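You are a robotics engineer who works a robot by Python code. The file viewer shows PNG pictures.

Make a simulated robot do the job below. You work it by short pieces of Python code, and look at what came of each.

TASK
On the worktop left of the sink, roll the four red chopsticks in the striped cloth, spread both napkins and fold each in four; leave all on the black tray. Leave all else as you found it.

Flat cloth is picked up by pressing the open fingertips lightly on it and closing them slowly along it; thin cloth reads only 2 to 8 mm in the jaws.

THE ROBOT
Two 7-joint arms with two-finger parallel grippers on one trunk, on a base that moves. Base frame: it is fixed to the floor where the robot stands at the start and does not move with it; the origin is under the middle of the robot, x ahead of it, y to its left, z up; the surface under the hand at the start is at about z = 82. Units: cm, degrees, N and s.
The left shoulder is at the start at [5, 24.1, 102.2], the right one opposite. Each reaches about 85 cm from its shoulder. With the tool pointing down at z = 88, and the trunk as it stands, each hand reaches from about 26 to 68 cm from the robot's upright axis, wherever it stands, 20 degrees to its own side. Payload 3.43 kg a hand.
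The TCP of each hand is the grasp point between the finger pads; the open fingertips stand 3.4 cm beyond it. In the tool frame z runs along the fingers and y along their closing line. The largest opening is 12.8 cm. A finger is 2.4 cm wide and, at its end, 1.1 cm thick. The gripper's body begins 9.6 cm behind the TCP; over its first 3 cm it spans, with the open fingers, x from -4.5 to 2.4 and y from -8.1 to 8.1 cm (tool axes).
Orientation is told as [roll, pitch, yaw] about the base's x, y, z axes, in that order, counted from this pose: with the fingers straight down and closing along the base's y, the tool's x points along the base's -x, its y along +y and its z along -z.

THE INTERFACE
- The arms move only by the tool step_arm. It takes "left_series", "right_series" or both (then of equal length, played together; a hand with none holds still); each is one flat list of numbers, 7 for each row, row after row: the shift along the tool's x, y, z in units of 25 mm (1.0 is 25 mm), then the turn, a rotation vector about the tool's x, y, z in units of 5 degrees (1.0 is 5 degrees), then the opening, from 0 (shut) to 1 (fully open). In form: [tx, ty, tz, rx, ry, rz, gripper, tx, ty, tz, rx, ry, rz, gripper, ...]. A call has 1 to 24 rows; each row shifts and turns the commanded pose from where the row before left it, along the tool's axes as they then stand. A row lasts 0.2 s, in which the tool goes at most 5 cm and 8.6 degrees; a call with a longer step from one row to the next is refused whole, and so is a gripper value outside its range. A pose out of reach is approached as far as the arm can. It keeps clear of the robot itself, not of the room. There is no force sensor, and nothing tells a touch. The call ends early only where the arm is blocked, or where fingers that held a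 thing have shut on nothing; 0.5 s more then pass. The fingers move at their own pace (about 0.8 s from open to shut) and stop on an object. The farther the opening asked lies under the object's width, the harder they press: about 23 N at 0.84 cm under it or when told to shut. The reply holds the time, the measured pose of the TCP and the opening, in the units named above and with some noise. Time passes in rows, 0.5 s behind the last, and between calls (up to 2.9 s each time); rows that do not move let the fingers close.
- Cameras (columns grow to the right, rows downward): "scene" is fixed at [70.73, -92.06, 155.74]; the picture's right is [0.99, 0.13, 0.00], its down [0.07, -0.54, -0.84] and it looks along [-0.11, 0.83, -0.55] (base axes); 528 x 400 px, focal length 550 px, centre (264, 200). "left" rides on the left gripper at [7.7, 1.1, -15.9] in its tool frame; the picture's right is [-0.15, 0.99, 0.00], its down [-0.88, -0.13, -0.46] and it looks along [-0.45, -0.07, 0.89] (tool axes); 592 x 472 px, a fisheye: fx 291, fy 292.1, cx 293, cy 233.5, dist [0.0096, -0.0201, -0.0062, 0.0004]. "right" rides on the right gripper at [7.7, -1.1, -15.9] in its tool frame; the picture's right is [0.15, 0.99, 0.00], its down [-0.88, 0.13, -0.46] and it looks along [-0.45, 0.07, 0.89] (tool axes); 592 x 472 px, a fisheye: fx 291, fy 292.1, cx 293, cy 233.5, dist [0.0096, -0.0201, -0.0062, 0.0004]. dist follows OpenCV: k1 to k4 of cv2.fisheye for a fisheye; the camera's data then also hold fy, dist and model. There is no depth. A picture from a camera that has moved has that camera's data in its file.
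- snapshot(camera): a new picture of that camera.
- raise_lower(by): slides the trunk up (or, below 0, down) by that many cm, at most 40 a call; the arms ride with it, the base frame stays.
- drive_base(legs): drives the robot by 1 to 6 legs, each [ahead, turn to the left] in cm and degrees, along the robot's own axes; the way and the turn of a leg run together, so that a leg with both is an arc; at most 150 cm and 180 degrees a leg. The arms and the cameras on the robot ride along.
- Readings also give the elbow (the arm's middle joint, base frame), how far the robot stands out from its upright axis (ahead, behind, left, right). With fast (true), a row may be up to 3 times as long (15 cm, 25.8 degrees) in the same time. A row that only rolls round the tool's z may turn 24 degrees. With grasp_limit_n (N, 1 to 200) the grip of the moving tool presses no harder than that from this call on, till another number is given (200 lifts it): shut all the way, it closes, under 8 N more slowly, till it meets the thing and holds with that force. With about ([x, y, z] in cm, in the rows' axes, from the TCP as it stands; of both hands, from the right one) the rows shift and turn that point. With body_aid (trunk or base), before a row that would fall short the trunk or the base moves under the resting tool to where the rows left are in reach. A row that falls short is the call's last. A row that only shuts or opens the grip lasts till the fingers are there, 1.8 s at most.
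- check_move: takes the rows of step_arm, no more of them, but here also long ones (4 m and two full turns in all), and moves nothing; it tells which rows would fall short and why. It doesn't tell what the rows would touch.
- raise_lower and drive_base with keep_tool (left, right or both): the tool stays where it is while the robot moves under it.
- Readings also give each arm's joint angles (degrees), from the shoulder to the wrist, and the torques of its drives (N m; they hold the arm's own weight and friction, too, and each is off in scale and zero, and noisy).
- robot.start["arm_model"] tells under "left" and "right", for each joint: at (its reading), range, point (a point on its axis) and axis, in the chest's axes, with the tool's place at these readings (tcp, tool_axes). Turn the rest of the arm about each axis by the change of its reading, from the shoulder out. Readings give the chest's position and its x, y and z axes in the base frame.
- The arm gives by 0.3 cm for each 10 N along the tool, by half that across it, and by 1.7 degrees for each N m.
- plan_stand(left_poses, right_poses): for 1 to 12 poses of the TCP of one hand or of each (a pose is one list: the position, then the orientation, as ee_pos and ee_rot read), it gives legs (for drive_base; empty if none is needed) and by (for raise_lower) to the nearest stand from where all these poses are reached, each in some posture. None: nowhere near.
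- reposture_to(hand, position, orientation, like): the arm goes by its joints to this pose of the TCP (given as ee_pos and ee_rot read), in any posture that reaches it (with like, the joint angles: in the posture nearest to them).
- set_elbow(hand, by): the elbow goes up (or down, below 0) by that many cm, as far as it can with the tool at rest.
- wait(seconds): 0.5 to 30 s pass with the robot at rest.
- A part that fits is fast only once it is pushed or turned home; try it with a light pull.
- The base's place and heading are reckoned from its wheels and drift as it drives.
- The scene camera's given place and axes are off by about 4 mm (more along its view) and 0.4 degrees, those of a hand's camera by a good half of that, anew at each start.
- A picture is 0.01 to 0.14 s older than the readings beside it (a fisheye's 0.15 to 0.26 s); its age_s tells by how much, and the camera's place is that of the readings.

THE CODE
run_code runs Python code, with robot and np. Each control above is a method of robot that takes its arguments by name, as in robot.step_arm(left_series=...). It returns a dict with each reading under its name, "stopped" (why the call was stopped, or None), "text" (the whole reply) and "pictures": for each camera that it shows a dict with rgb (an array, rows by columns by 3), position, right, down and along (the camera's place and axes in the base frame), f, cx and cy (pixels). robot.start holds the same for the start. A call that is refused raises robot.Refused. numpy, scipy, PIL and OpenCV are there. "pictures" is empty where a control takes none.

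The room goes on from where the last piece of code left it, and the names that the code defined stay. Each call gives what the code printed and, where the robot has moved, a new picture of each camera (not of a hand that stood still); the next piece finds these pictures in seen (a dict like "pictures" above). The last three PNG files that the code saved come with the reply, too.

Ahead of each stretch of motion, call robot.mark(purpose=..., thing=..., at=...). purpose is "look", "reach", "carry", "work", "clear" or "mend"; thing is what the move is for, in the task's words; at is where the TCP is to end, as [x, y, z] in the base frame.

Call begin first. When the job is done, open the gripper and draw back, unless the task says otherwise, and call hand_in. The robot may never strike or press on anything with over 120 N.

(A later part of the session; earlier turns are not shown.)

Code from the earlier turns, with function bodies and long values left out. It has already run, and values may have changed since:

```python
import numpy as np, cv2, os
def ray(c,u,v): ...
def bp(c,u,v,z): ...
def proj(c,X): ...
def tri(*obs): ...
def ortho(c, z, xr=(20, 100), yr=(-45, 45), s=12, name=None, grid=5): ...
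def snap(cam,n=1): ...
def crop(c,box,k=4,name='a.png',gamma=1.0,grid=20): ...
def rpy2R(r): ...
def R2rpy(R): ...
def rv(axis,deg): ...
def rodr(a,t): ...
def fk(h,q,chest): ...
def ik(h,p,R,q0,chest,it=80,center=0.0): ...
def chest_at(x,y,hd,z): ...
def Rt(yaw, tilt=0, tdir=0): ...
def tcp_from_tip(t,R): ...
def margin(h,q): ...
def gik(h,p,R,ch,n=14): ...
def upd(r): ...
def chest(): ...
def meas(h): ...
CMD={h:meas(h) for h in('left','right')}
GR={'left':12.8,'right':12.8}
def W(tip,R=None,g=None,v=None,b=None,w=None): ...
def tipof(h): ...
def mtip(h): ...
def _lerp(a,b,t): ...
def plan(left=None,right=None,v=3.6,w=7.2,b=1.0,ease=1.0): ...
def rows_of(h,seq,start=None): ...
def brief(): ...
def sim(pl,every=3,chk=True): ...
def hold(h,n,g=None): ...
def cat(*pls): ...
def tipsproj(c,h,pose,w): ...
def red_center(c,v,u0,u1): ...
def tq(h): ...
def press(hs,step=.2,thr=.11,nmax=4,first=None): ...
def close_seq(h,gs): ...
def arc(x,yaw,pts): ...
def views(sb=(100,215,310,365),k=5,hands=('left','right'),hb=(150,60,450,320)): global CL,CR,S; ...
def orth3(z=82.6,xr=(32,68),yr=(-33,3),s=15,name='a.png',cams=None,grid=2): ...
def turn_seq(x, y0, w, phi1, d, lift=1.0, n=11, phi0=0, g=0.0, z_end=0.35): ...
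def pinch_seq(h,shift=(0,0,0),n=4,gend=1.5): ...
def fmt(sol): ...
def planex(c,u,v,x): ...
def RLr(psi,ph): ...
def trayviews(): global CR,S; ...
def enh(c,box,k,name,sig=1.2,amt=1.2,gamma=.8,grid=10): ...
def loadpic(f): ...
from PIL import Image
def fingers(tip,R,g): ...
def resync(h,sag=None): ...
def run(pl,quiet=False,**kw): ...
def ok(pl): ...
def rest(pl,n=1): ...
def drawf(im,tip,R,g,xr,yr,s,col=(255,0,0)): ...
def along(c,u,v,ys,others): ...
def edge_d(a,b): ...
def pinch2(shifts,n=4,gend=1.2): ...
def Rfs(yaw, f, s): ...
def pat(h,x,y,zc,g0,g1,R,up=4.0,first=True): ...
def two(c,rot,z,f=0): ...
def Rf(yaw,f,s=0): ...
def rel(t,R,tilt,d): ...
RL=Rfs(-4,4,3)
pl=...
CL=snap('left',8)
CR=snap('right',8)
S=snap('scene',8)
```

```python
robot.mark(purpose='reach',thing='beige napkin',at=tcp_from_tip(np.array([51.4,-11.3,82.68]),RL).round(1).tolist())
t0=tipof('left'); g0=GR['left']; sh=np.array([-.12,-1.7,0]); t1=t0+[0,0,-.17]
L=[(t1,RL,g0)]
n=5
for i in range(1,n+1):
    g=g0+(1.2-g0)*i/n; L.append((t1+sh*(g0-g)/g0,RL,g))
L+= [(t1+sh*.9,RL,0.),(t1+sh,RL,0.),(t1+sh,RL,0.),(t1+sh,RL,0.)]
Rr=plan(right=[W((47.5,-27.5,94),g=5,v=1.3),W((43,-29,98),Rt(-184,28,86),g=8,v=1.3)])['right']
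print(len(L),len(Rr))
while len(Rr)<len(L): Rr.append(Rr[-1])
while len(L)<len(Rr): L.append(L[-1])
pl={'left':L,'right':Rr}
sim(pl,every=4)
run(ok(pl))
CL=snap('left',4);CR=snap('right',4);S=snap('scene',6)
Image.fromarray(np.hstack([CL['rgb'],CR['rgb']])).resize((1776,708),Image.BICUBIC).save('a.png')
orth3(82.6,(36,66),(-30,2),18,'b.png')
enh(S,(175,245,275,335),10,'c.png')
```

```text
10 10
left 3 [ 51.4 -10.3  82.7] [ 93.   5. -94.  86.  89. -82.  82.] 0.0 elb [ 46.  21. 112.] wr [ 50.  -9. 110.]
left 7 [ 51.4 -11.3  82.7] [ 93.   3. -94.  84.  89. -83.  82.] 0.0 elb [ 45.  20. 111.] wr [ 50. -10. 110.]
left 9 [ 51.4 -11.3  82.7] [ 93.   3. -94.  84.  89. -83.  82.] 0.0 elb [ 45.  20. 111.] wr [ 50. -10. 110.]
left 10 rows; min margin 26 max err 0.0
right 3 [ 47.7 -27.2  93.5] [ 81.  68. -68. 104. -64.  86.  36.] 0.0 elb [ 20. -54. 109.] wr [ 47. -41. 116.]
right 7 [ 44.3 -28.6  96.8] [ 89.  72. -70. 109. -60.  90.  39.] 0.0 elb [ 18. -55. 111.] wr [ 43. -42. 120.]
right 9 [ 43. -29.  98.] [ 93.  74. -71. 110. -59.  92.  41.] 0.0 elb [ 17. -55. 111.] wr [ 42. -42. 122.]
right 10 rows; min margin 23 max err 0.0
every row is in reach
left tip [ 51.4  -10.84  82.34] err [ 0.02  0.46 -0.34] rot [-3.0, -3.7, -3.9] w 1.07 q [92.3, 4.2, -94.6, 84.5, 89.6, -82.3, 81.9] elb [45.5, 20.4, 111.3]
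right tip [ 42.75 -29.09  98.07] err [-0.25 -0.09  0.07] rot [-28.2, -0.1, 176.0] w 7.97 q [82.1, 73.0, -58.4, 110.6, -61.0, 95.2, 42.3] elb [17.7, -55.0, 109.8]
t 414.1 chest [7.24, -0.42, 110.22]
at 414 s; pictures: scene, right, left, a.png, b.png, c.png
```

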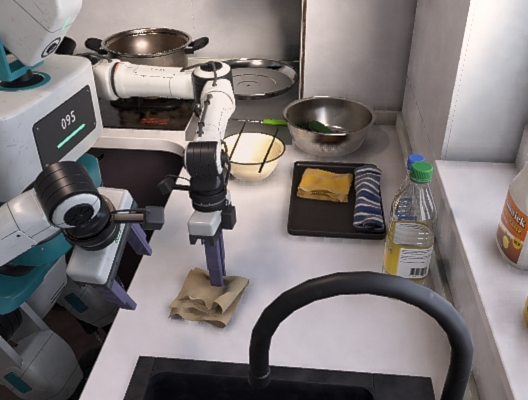

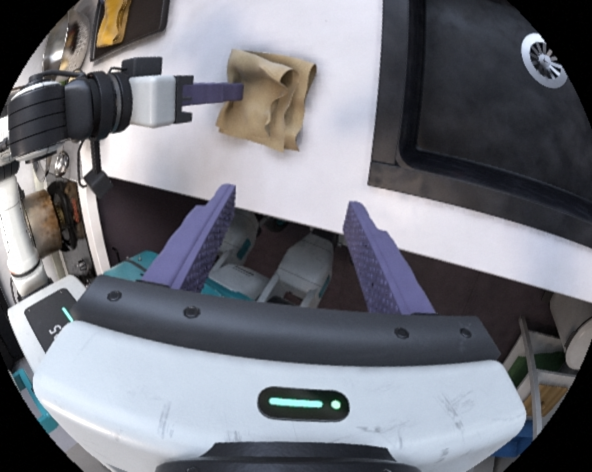

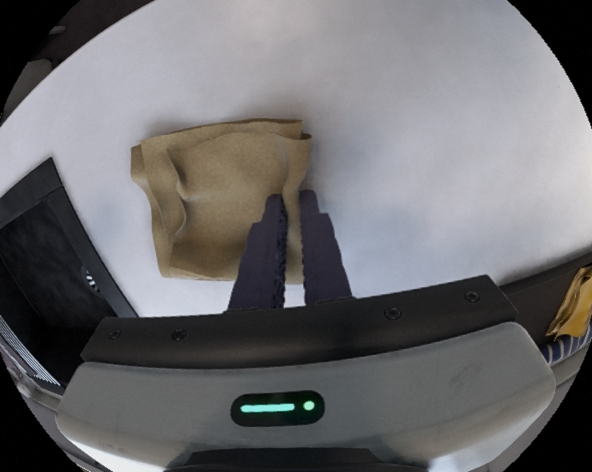

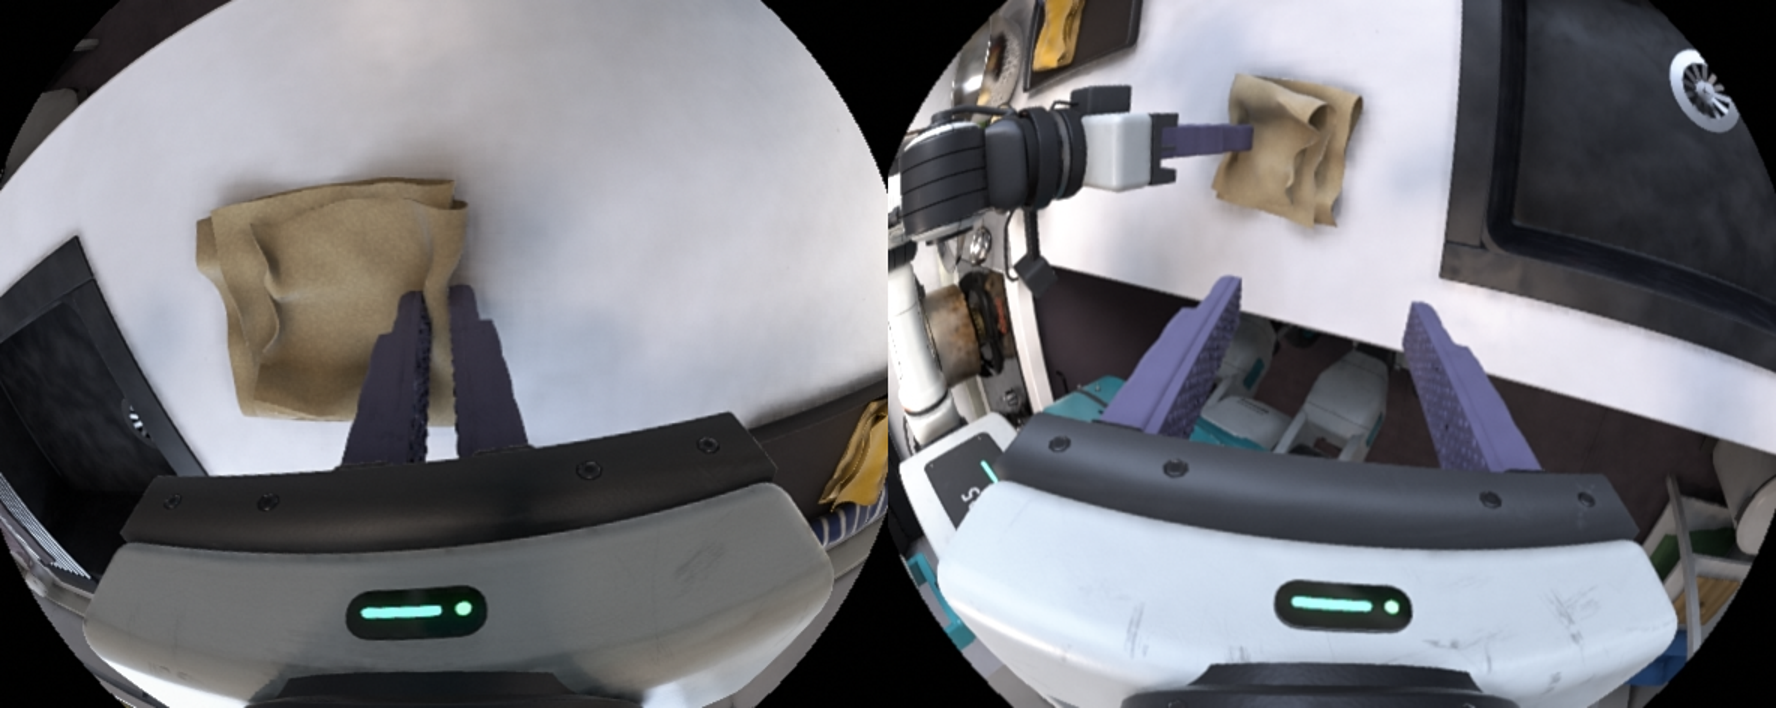

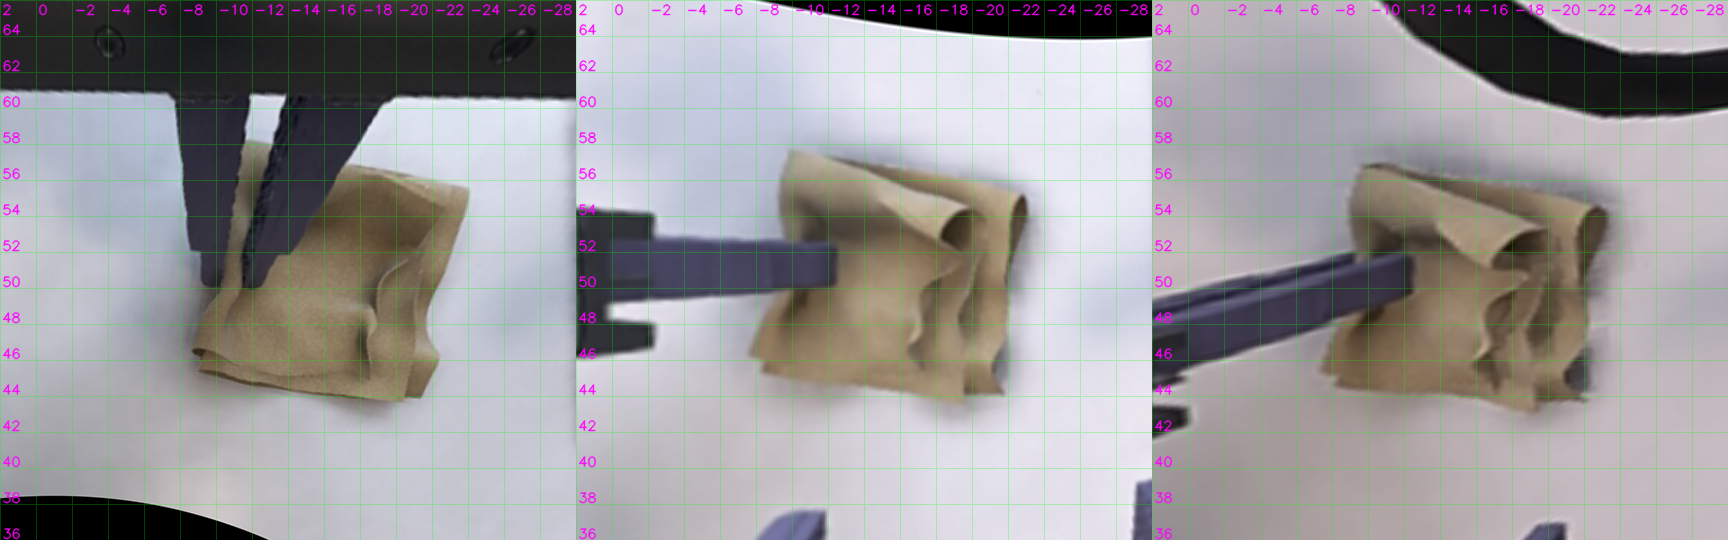

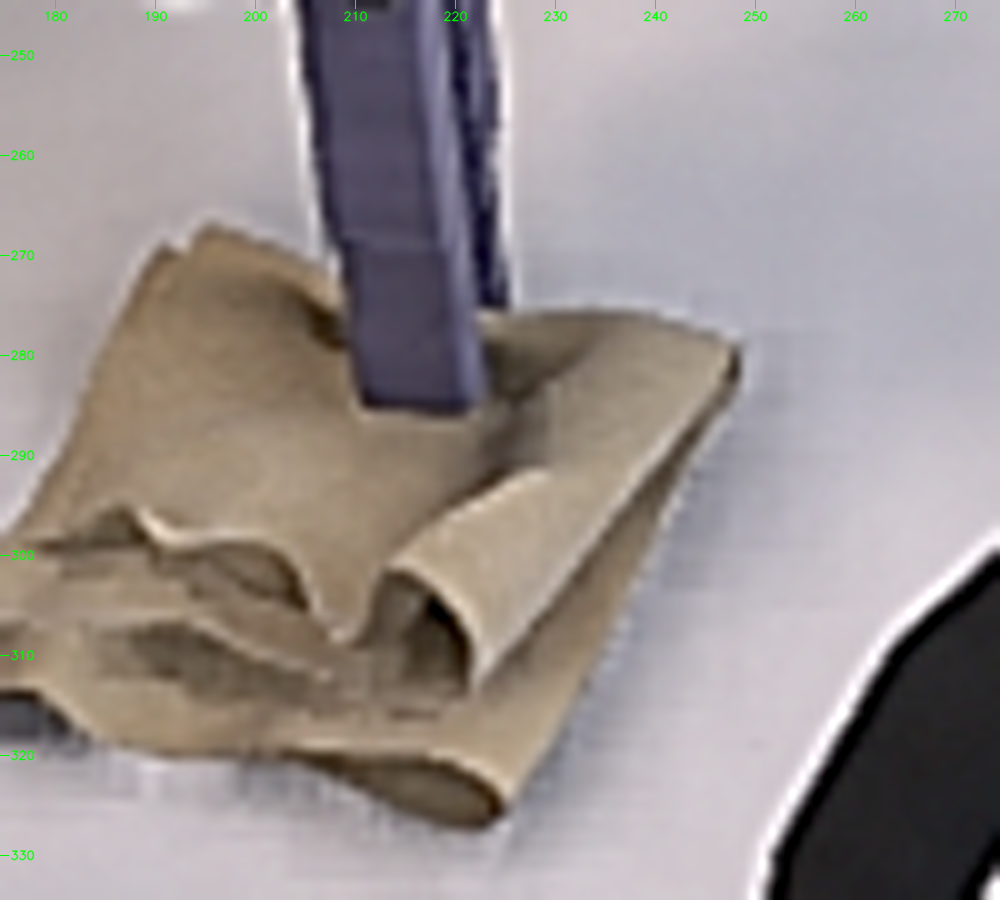

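```python
S=snap('scene',8)
im=np.hstack([ortho(S,82.7,xr=(58,90),yr=(0,42),s=20,grid=2),ortho(S,84,xr=(58,90),yr=(0,42),s=20,grid=2)])
Image.fromarray((255*(im/255.)**.65).astype(np.uint8)).save('a.png')
RC=Rfs(2,15,20)
pl=plan(left=[W((53,-9.8,85.6),Rfs(-3,6,12),v=1.8),W((62,-5.5,87.6),Rfs(0,12,20),v=3.0,b=1.5),W((70.3,0.5,87.8),RC,v=3.0,b=1.5),W((70.9,13.5,87.6),RC,v=2.6)])
sim(pl,every=2)
pl2=plan(left=[W((70.9,18.5,83.65),Rfs(2,15,3))]); sim(pl2,every=20)
```

```text
left 1 [ 52.6 -10.2  84.7] [ 93.  11. -92.  90.  89. -79.  82.] 0.0 elb [ 46.  24. 112.] wr [ 50.  -6. 111.]
left 3 [56.6 -8.1 86.4] [ 92.  19. -89.  92.  87. -75.  79.] 0.0 elb [ 45.  28. 111.] wr [ 53.  -1. 112.]
left 5 [61.8 -5.4 87.4] [ 90.  24. -87.  89.  85. -72.  73.] 0.0 elb [ 45.  31. 110.] wr [ 56.   3. 112.]
left 7 [66.7 -2.1 87.7] [ 89.  26. -84.  83.  85. -71.  66.] 0.0 elb [ 44.  32. 110.] wr [ 60.   7. 112.]
left 9 [70.   2.  87.8] [ 88.  29. -82.  78.  85. -71.  59.] 0.0 elb [ 44.  34. 109.] wr [ 63.  11. 112.]
left 11 [70.6  7.  87.7] [ 86.  36. -80.  80.  86. -72.  54.] 0.0 elb [ 42.  37. 109.] wr [ 63.  16. 112.]
left 13 [70.8 12.2 87.6] [ 85.  42. -78.  81.  88. -73.  48.] 0.0 elb [ 41.  40. 108.] wr [ 64.  21. 112.]
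left 14 [70.9 13.5 87.6] [ 84.  44. -78.  81.  88. -73.  46.] 0.0 elb [ 40.  41. 108.] wr [ 64.  22. 112.]
left 15 rows; min margin 29 max err 0.0
every row is in reach
left 10 [70.9 18.5 83.6] [ 89.  41. -90.  80.  81. -77.  48.] 0.0 elb [ 41.  39. 110.] wr [ 64.  20. 110.]
left 11 rows; min margin 29 max err 0.0
every row is in reach
at 414 s; pictures: scene, a.png
```

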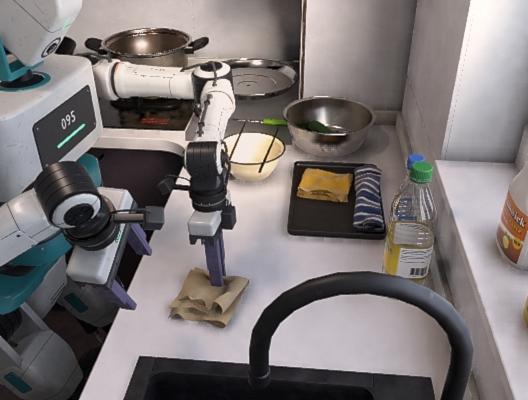

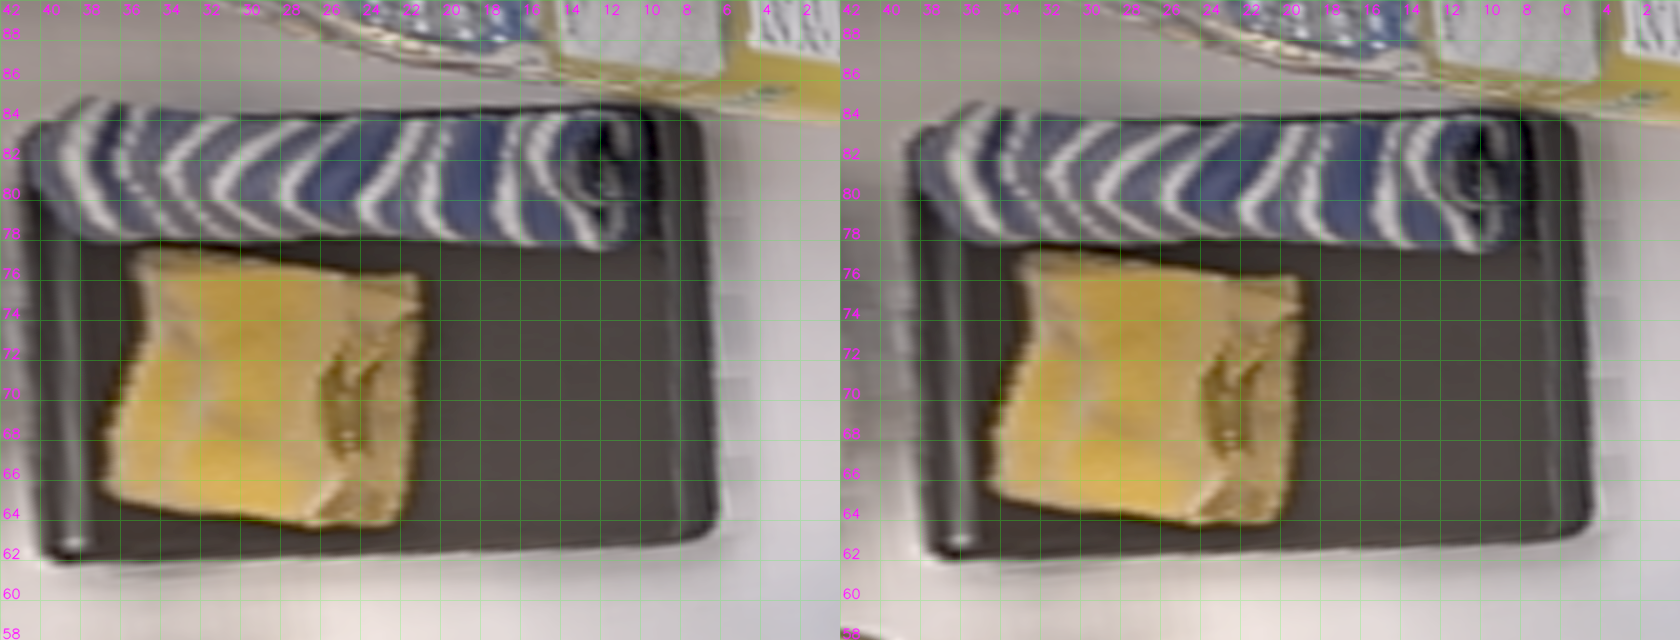

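```python
robot.mark(purpose='carry',thing='beige napkin',at=tcp_from_tip(np.array([70.9,18.5,83.65]),Rfs(2,15,3)).round(1).tolist())
run(ok(pl))
CL=snap('left',4);CR=snap('right',4);S=snap('scene',6)
Image.fromarray(np.hstack([CL['rgb'],CR['rgb']])).resize((1776,708),Image.BICUBIC).save('a.png')
orth3(83.2,(58,86),(-4,28),18,'b.png')
enh(S,(270,170,390,270),9,'c.png')
```

```text
left tip [70.95 13.95 87.15] err [ 0.05  0.45 -0.45] rot [-20.5, -13.8, 7.3] w 1.05 q [88.8, 44.3, -85.4, 80.3, 92.4, -69.3, 45.7] elb [40.0, 40.9, 109.9]
right tip [ 42.74 -29.13  98.03] err [-0.26 -0.13  0.03] rot [-28.2, -0.1, 176.0] w 7.97 q [84.5, 73.5, -61.2, 110.5, -60.5, 94.5, 41.9] elb [17.5, -55.0, 110.1]
t 417.4 chest [7.25, -0.41, 110.19]
at 417 s; pictures: scene, left, a.png, b.png, c.png
```

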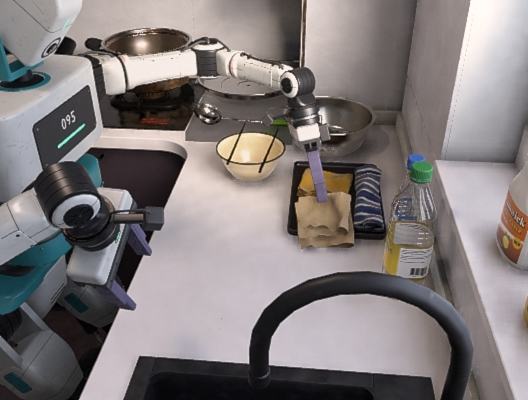

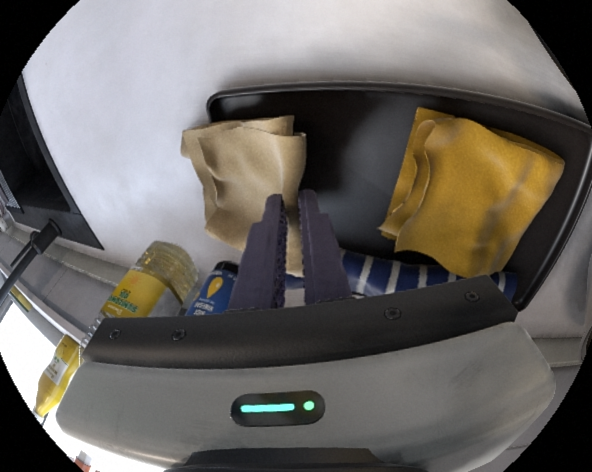

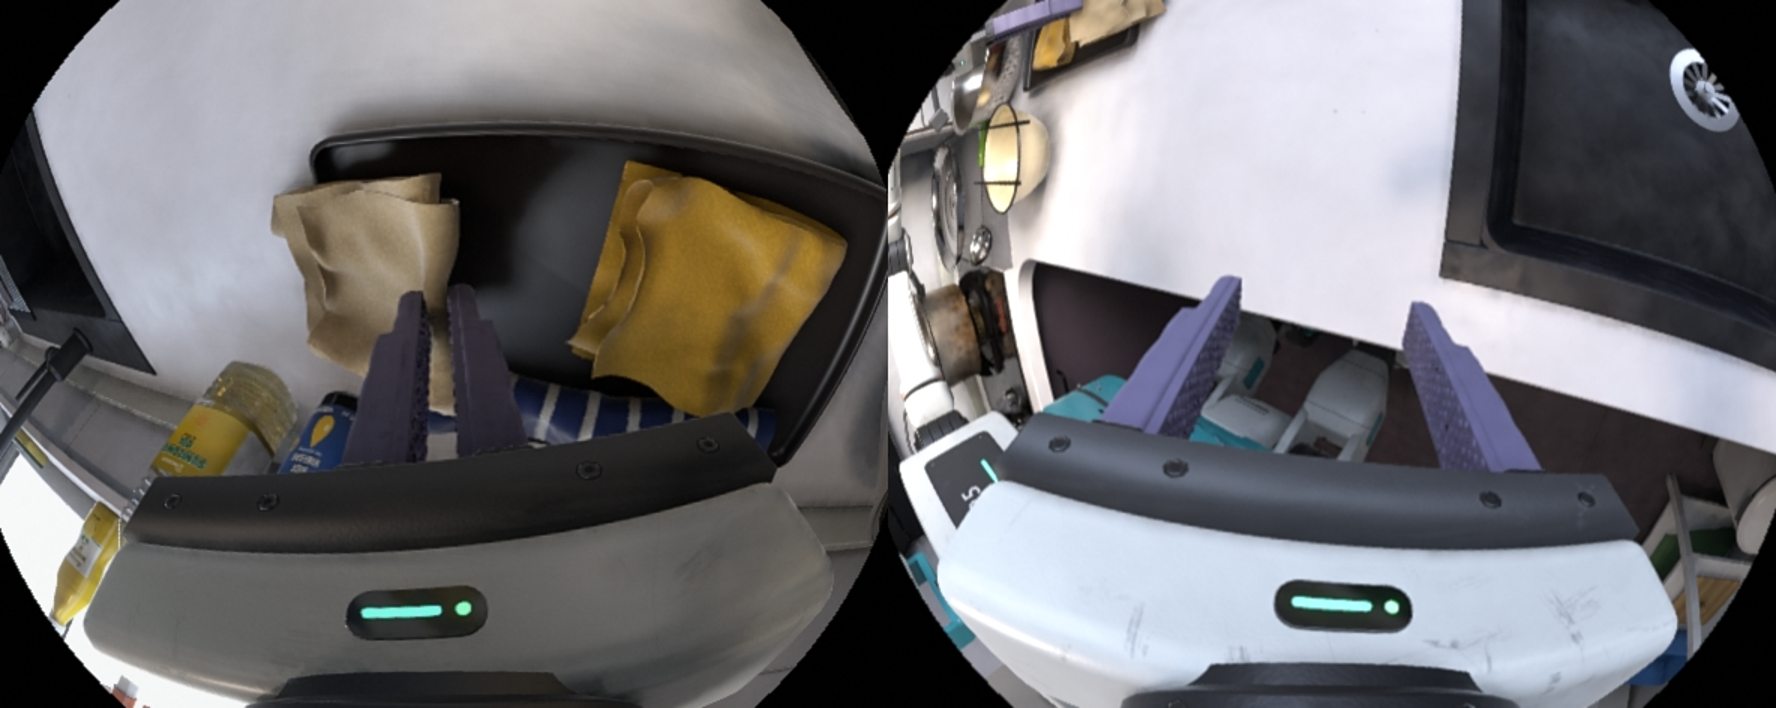

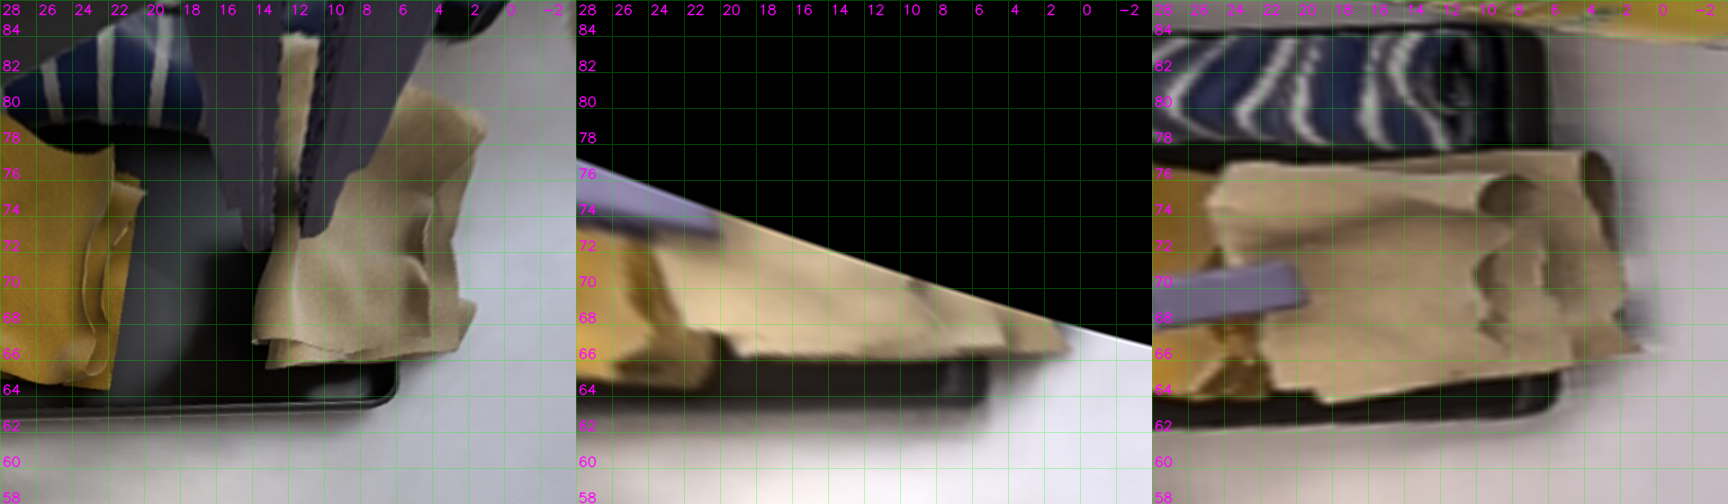

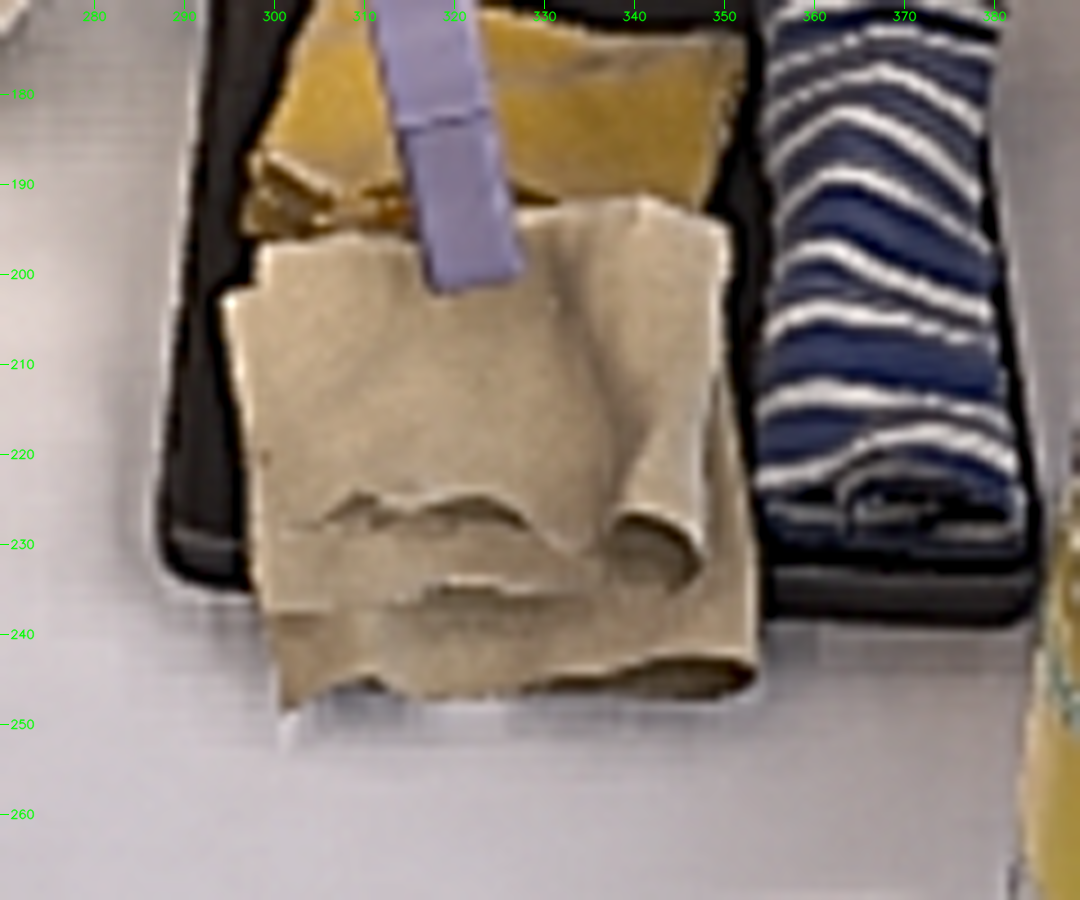

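```python
RP=Rfs(-2,6,0)
pl=plan(left=[W((70.5,17.8,85.8),Rfs(-1,10,9),v=2.0),W((70.3,19.3,84.2),Rfs(-2,6,1),v=1.4),W((70.3,19.3,83.38),RP,v=.55,b=0)])
sim(pl,every=3)
run(ok(pl))
CL=snap('left',4);S=snap('scene',6)
enh(CL,(80,60,560,340),3,'a.png',grid=20)
orth3(82.9,(58,86),(0,30),22,'b.png',cams=[CL,S])
enh(S,(270,160,390,260),9,'c.png')
```

```text
left 2 [70.5 17.5 85.8] [ 90.  40. -86.  73.  90. -80.  39.] 0.0 elb [ 41.  39. 110.] wr [ 66.  22. 112.]
left 5 [70.3 19.3 83.6] [ 90.  35. -89.  67.  86. -86.  36.] 0.0 elb [ 43.  36. 110.] wr [ 67.  20. 110.]
left 6 [70.3 19.3 83.4] [ 90.  35. -89.  67.  86. -85.  36.] 0.0 elb [ 43.  36. 110.] wr [ 67.  19. 110.]
left 7 rows; min margin 29 max err 0.0
every row is in reach
left tip [70.35 19.77 82.99] err [ 0.05  0.47 -0.39] rot [0.2, -5.8, -2.2] w 1.05 q [90.6, 34.7, -91.8, 66.6, 87.5, -84.3, 35.4] elb [42.6, 36.4, 110.4]
right tip [ 42.73 -29.13  98.04] err [-0.27 -0.13  0.04] rot [-28.2, -0.1, 176.0] w 7.97 q [84.5, 73.5, -61.2, 110.5, -60.5, 94.5, 41.9] elb [17.5, -55.0, 110.1]
t 419.2 chest [7.23, -0.42, 110.2]
at 419 s; pictures: scene, left, a.png, b.png, c.png
```

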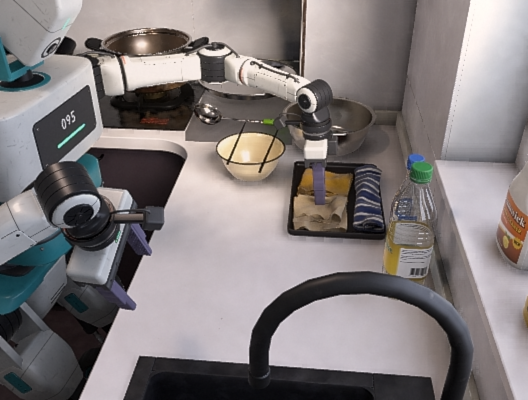

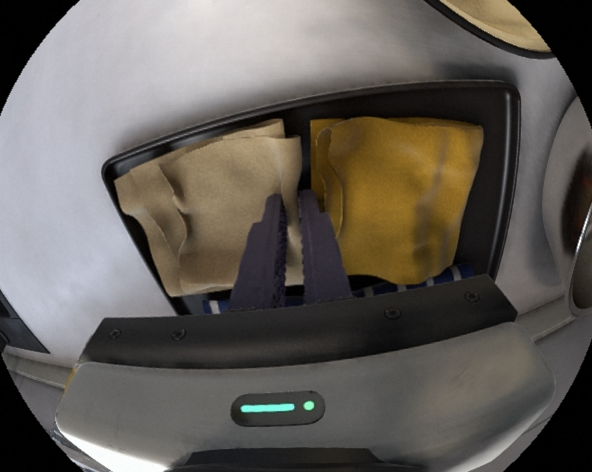

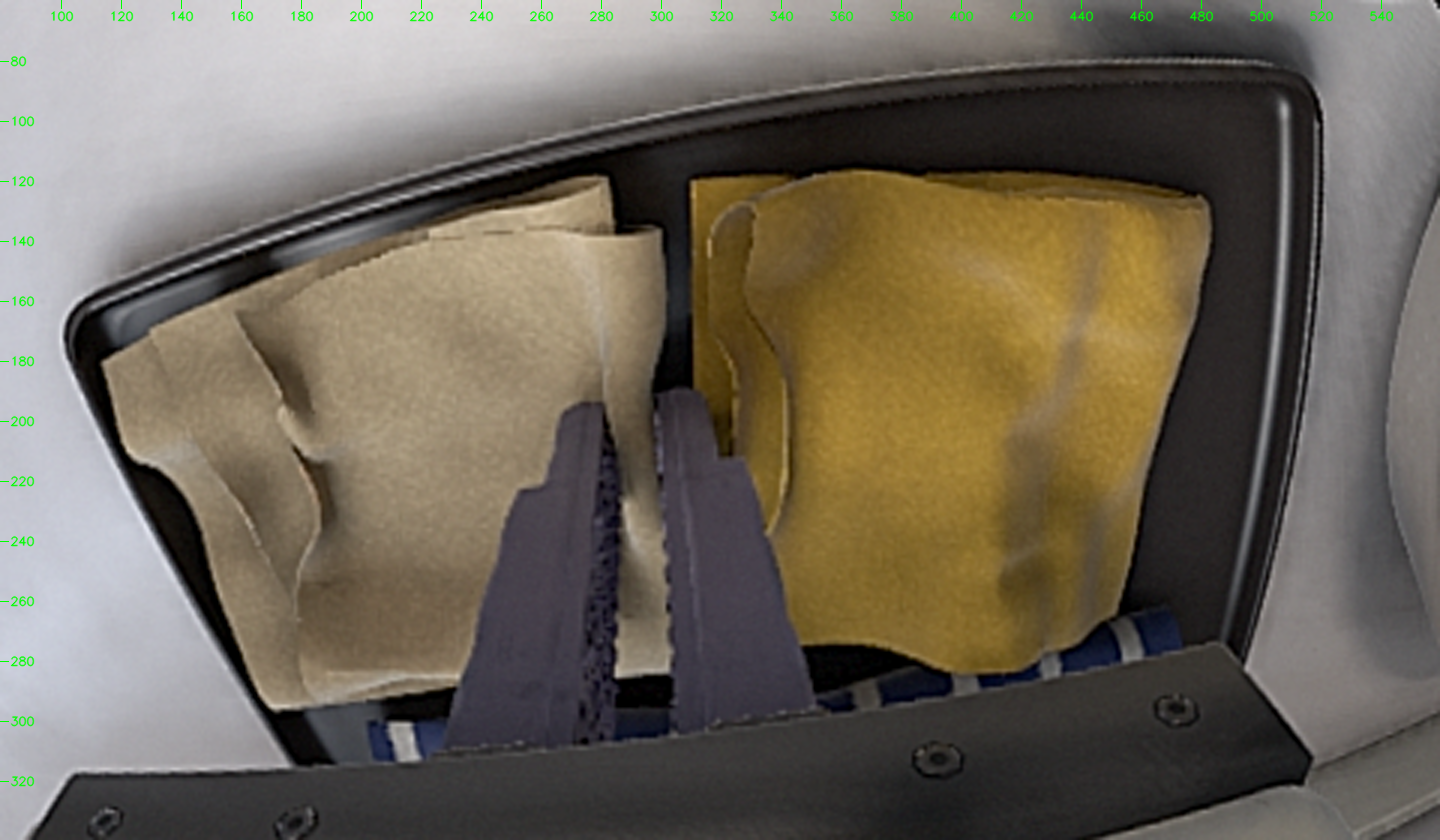

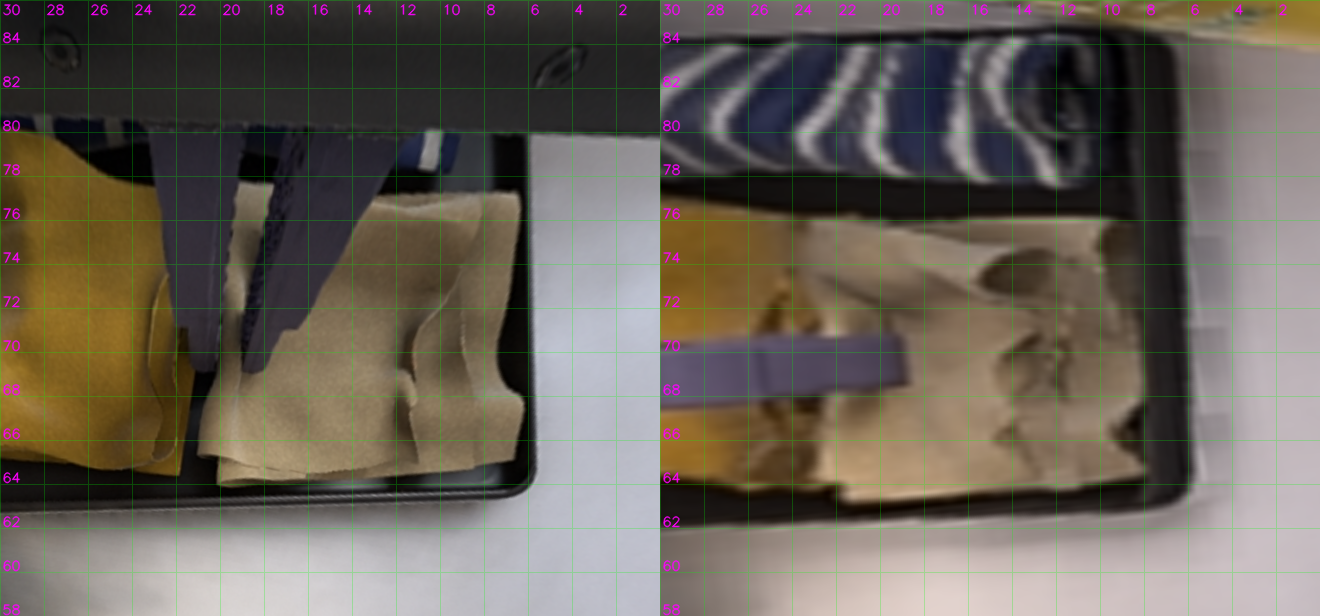

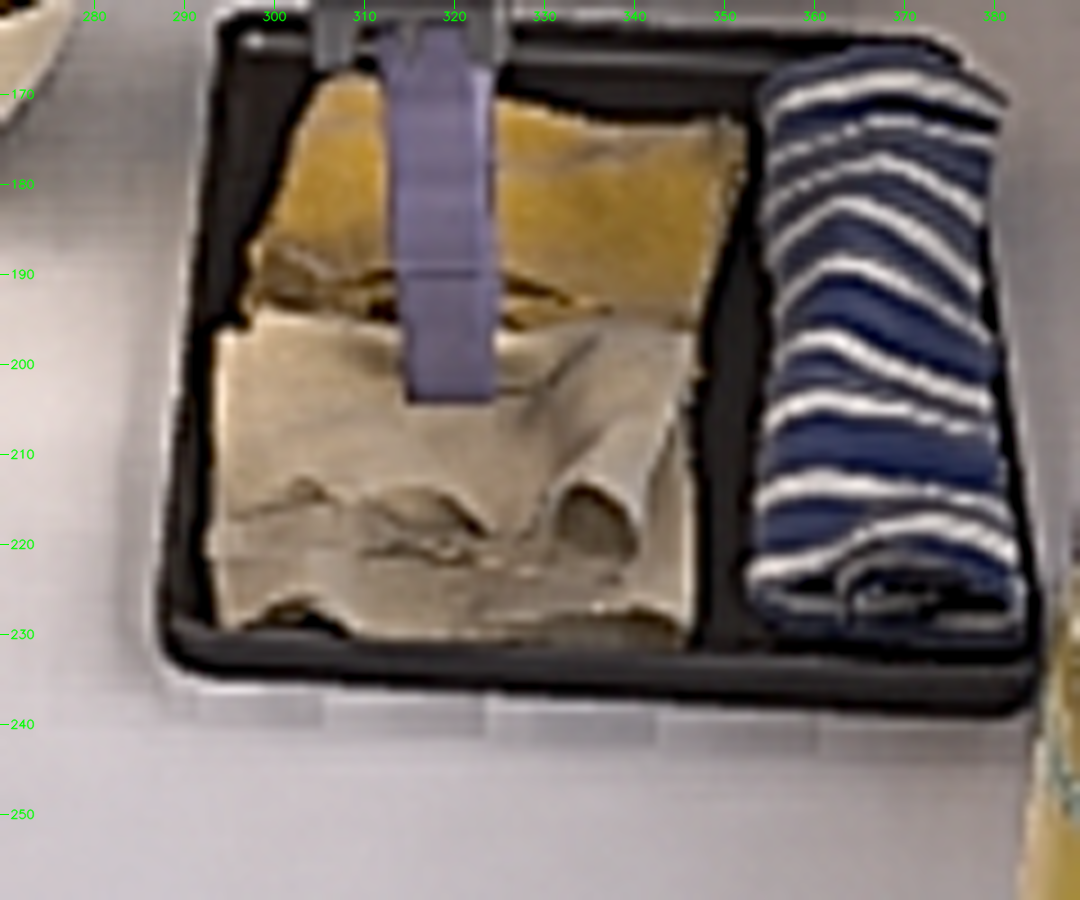

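```python
robot.mark(purpose='work',thing='beige napkin',at=tcp_from_tip(np.array([70.3,18.1,83.28]),RP).round(1).tolist())
t=np.array([70.3,19.3,83.28])
L=[(t,RP,0.),(t,RP,1.6)]
for i in range(1,6):
    L.append((t+[0,-1.2*i/5,0],RP,1.6+1.9*min(1,i/4)))
run(ok({'left':L}))
CL=snap('left',4);S=snap('scene',6)
enh(CL,(80,60,560,340),3,'a.png',grid=20)
orth3(82.9,(58,86),(0,30),22,'b.png',cams=[CL,S])
enh(S,(270,160,390,260),9,'c.png')
```

```text
left tip [70.35 18.59 82.87] err [ 0.05  0.49 -0.41] rot [0.2, -5.8, -2.2] w 3.5 q [90.8, 33.3, -92.8, 66.3, 88.0, -83.6, 36.5] elb [43.0, 35.7, 110.6]
right tip [ 42.73 -29.14  98.03] err [-0.27 -0.14  0.03] rot [-28.2, -0.1, 176.0] w 7.97 q [84.3, 73.6, -61.3, 110.7, -60.6, 94.3, 41.7] elb [17.5, -55.0, 110.3]
t 421.1 chest [7.23, -0.42, 110.35]
at 421 s; pictures: scene, left, a.png, b.png, c.png
```

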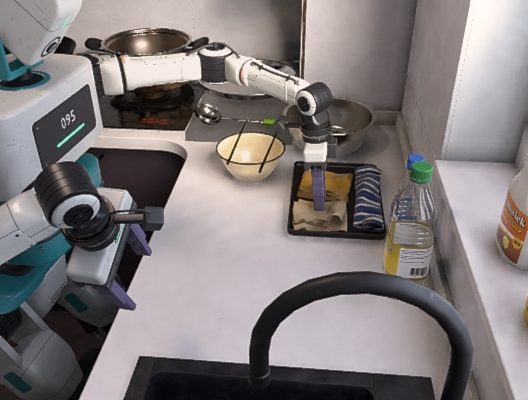

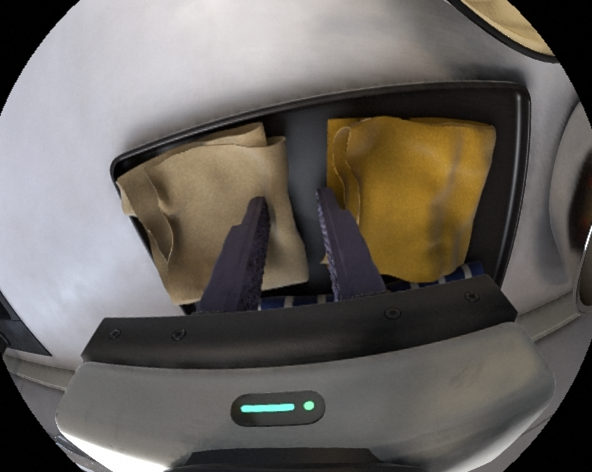

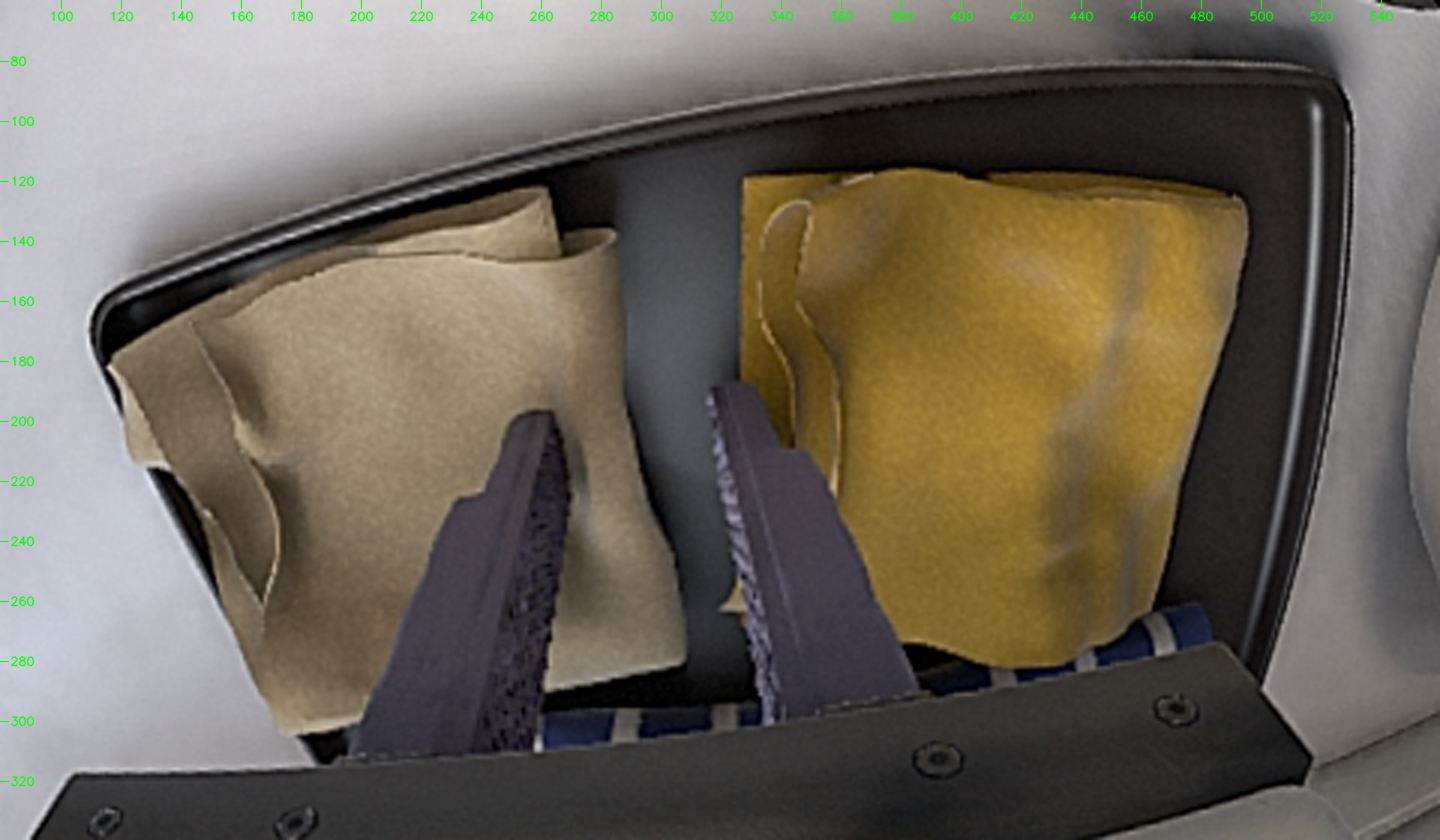

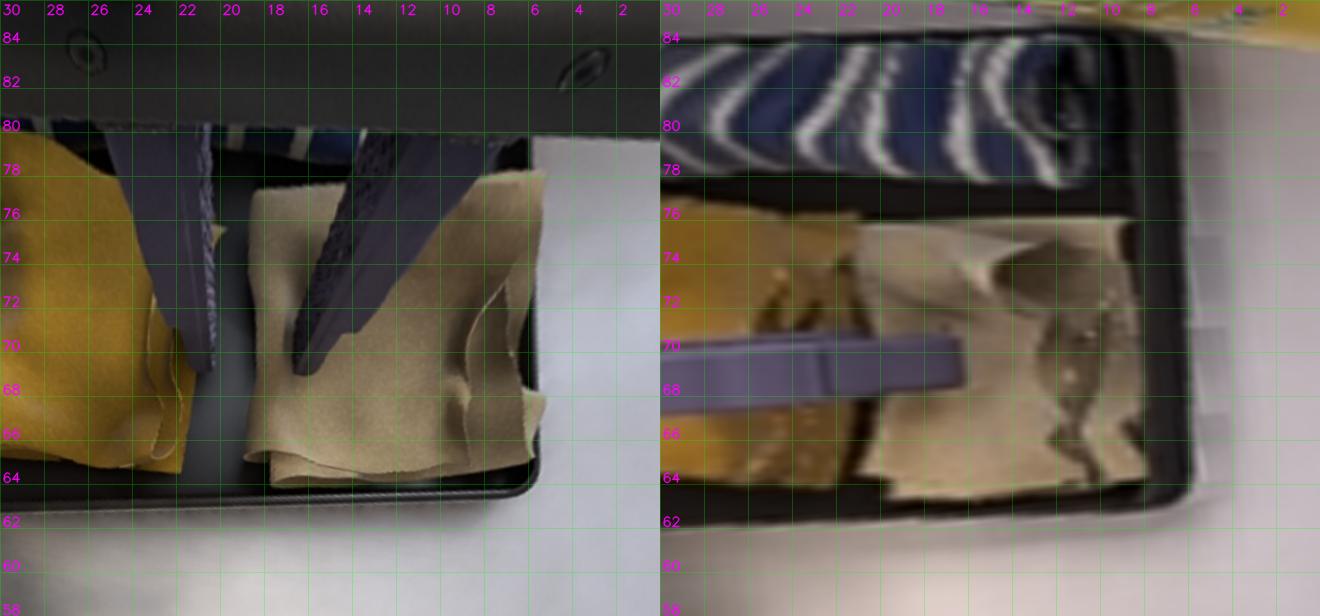

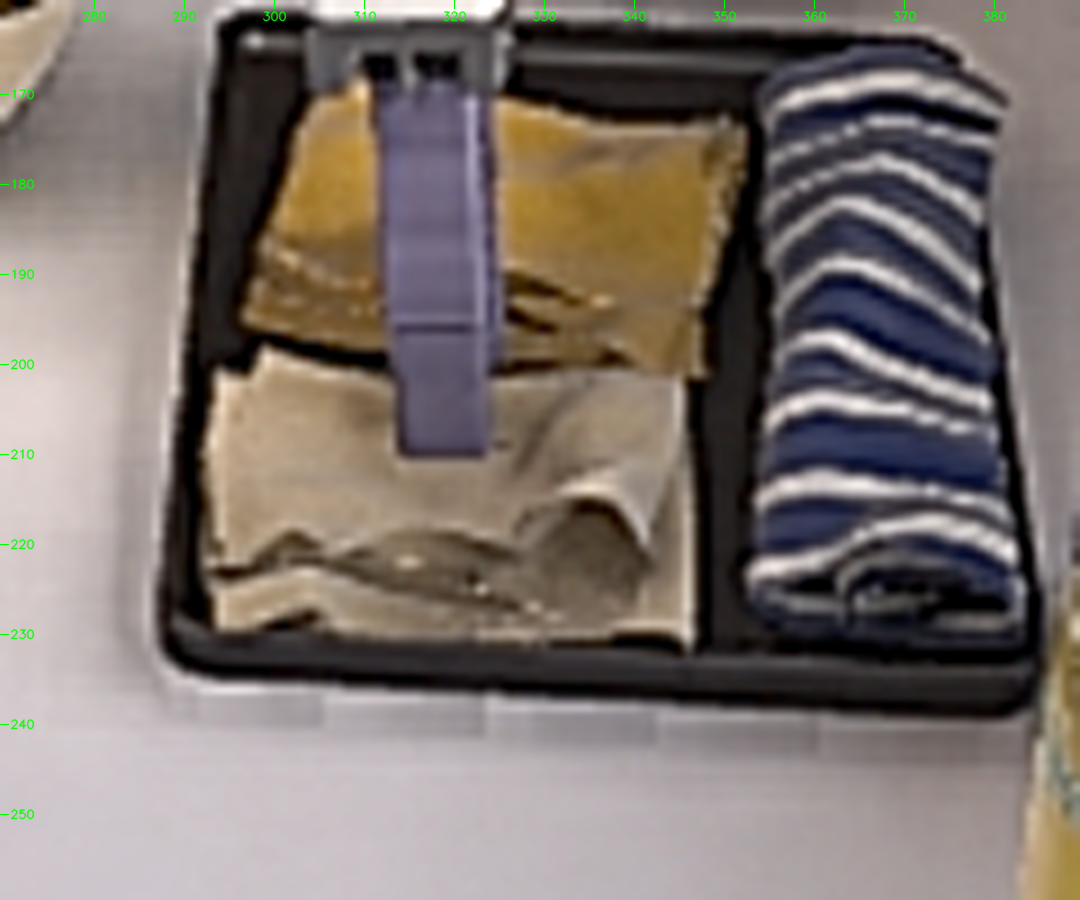

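```python
robot.mark(purpose='mend',thing='beige napkin',at=tcp_from_tip(np.array([70.4,19.45,83.28]),RP).round(1).tolist())
t=tipof('left')
L=[(t+np.array([.1,1.35,0])*i/5,RP,3.5-1.7*min(1,i/4)) for i in range(1,6)]
L.append(L[-1])
t2=L[-1][0]
L+=[(t2+[0,0,.7],RP,1.8),(t2+[.2,-.1,2.4],RP,2.2),(t2+[1.0,-1.2,4.4],RP,3.4),(t2+[2.2,-2.6,5.2],RP,5.0)]
run(ok({'left':L}))
CL=snap('left',4);S=snap('scene',6)
enh(CL,(120,80,520,320),4,'a.png',grid=20)
orth3(82.9,(58,86),(0,30),22,'b.png',cams=[CL,S])
enh(S,(270,160,390,260),9,'c.png')
```

```text
left tip [72.65 17.32 88.06] err [ 0.05  0.47 -0.42] rot [-0.1, -5.7, -2.2] w 5.03 q [94.6, 27.0, -89.9, 55.3, 89.2, -89.3, 31.8] elb [44.1, 32.5, 112.7]
right tip [ 42.74 -29.11  98.04] err [-0.26 -0.11  0.04] rot [-28.2, -0.1, 176.0] w 7.97 q [84.3, 73.6, -61.3, 110.7, -60.6, 94.3, 41.8] elb [17.5, -55.0, 110.3]
t 423.7 chest [7.25, -0.4, 110.35]
at 424 s; pictures: scene, left, a.png, b.png, c.png
```

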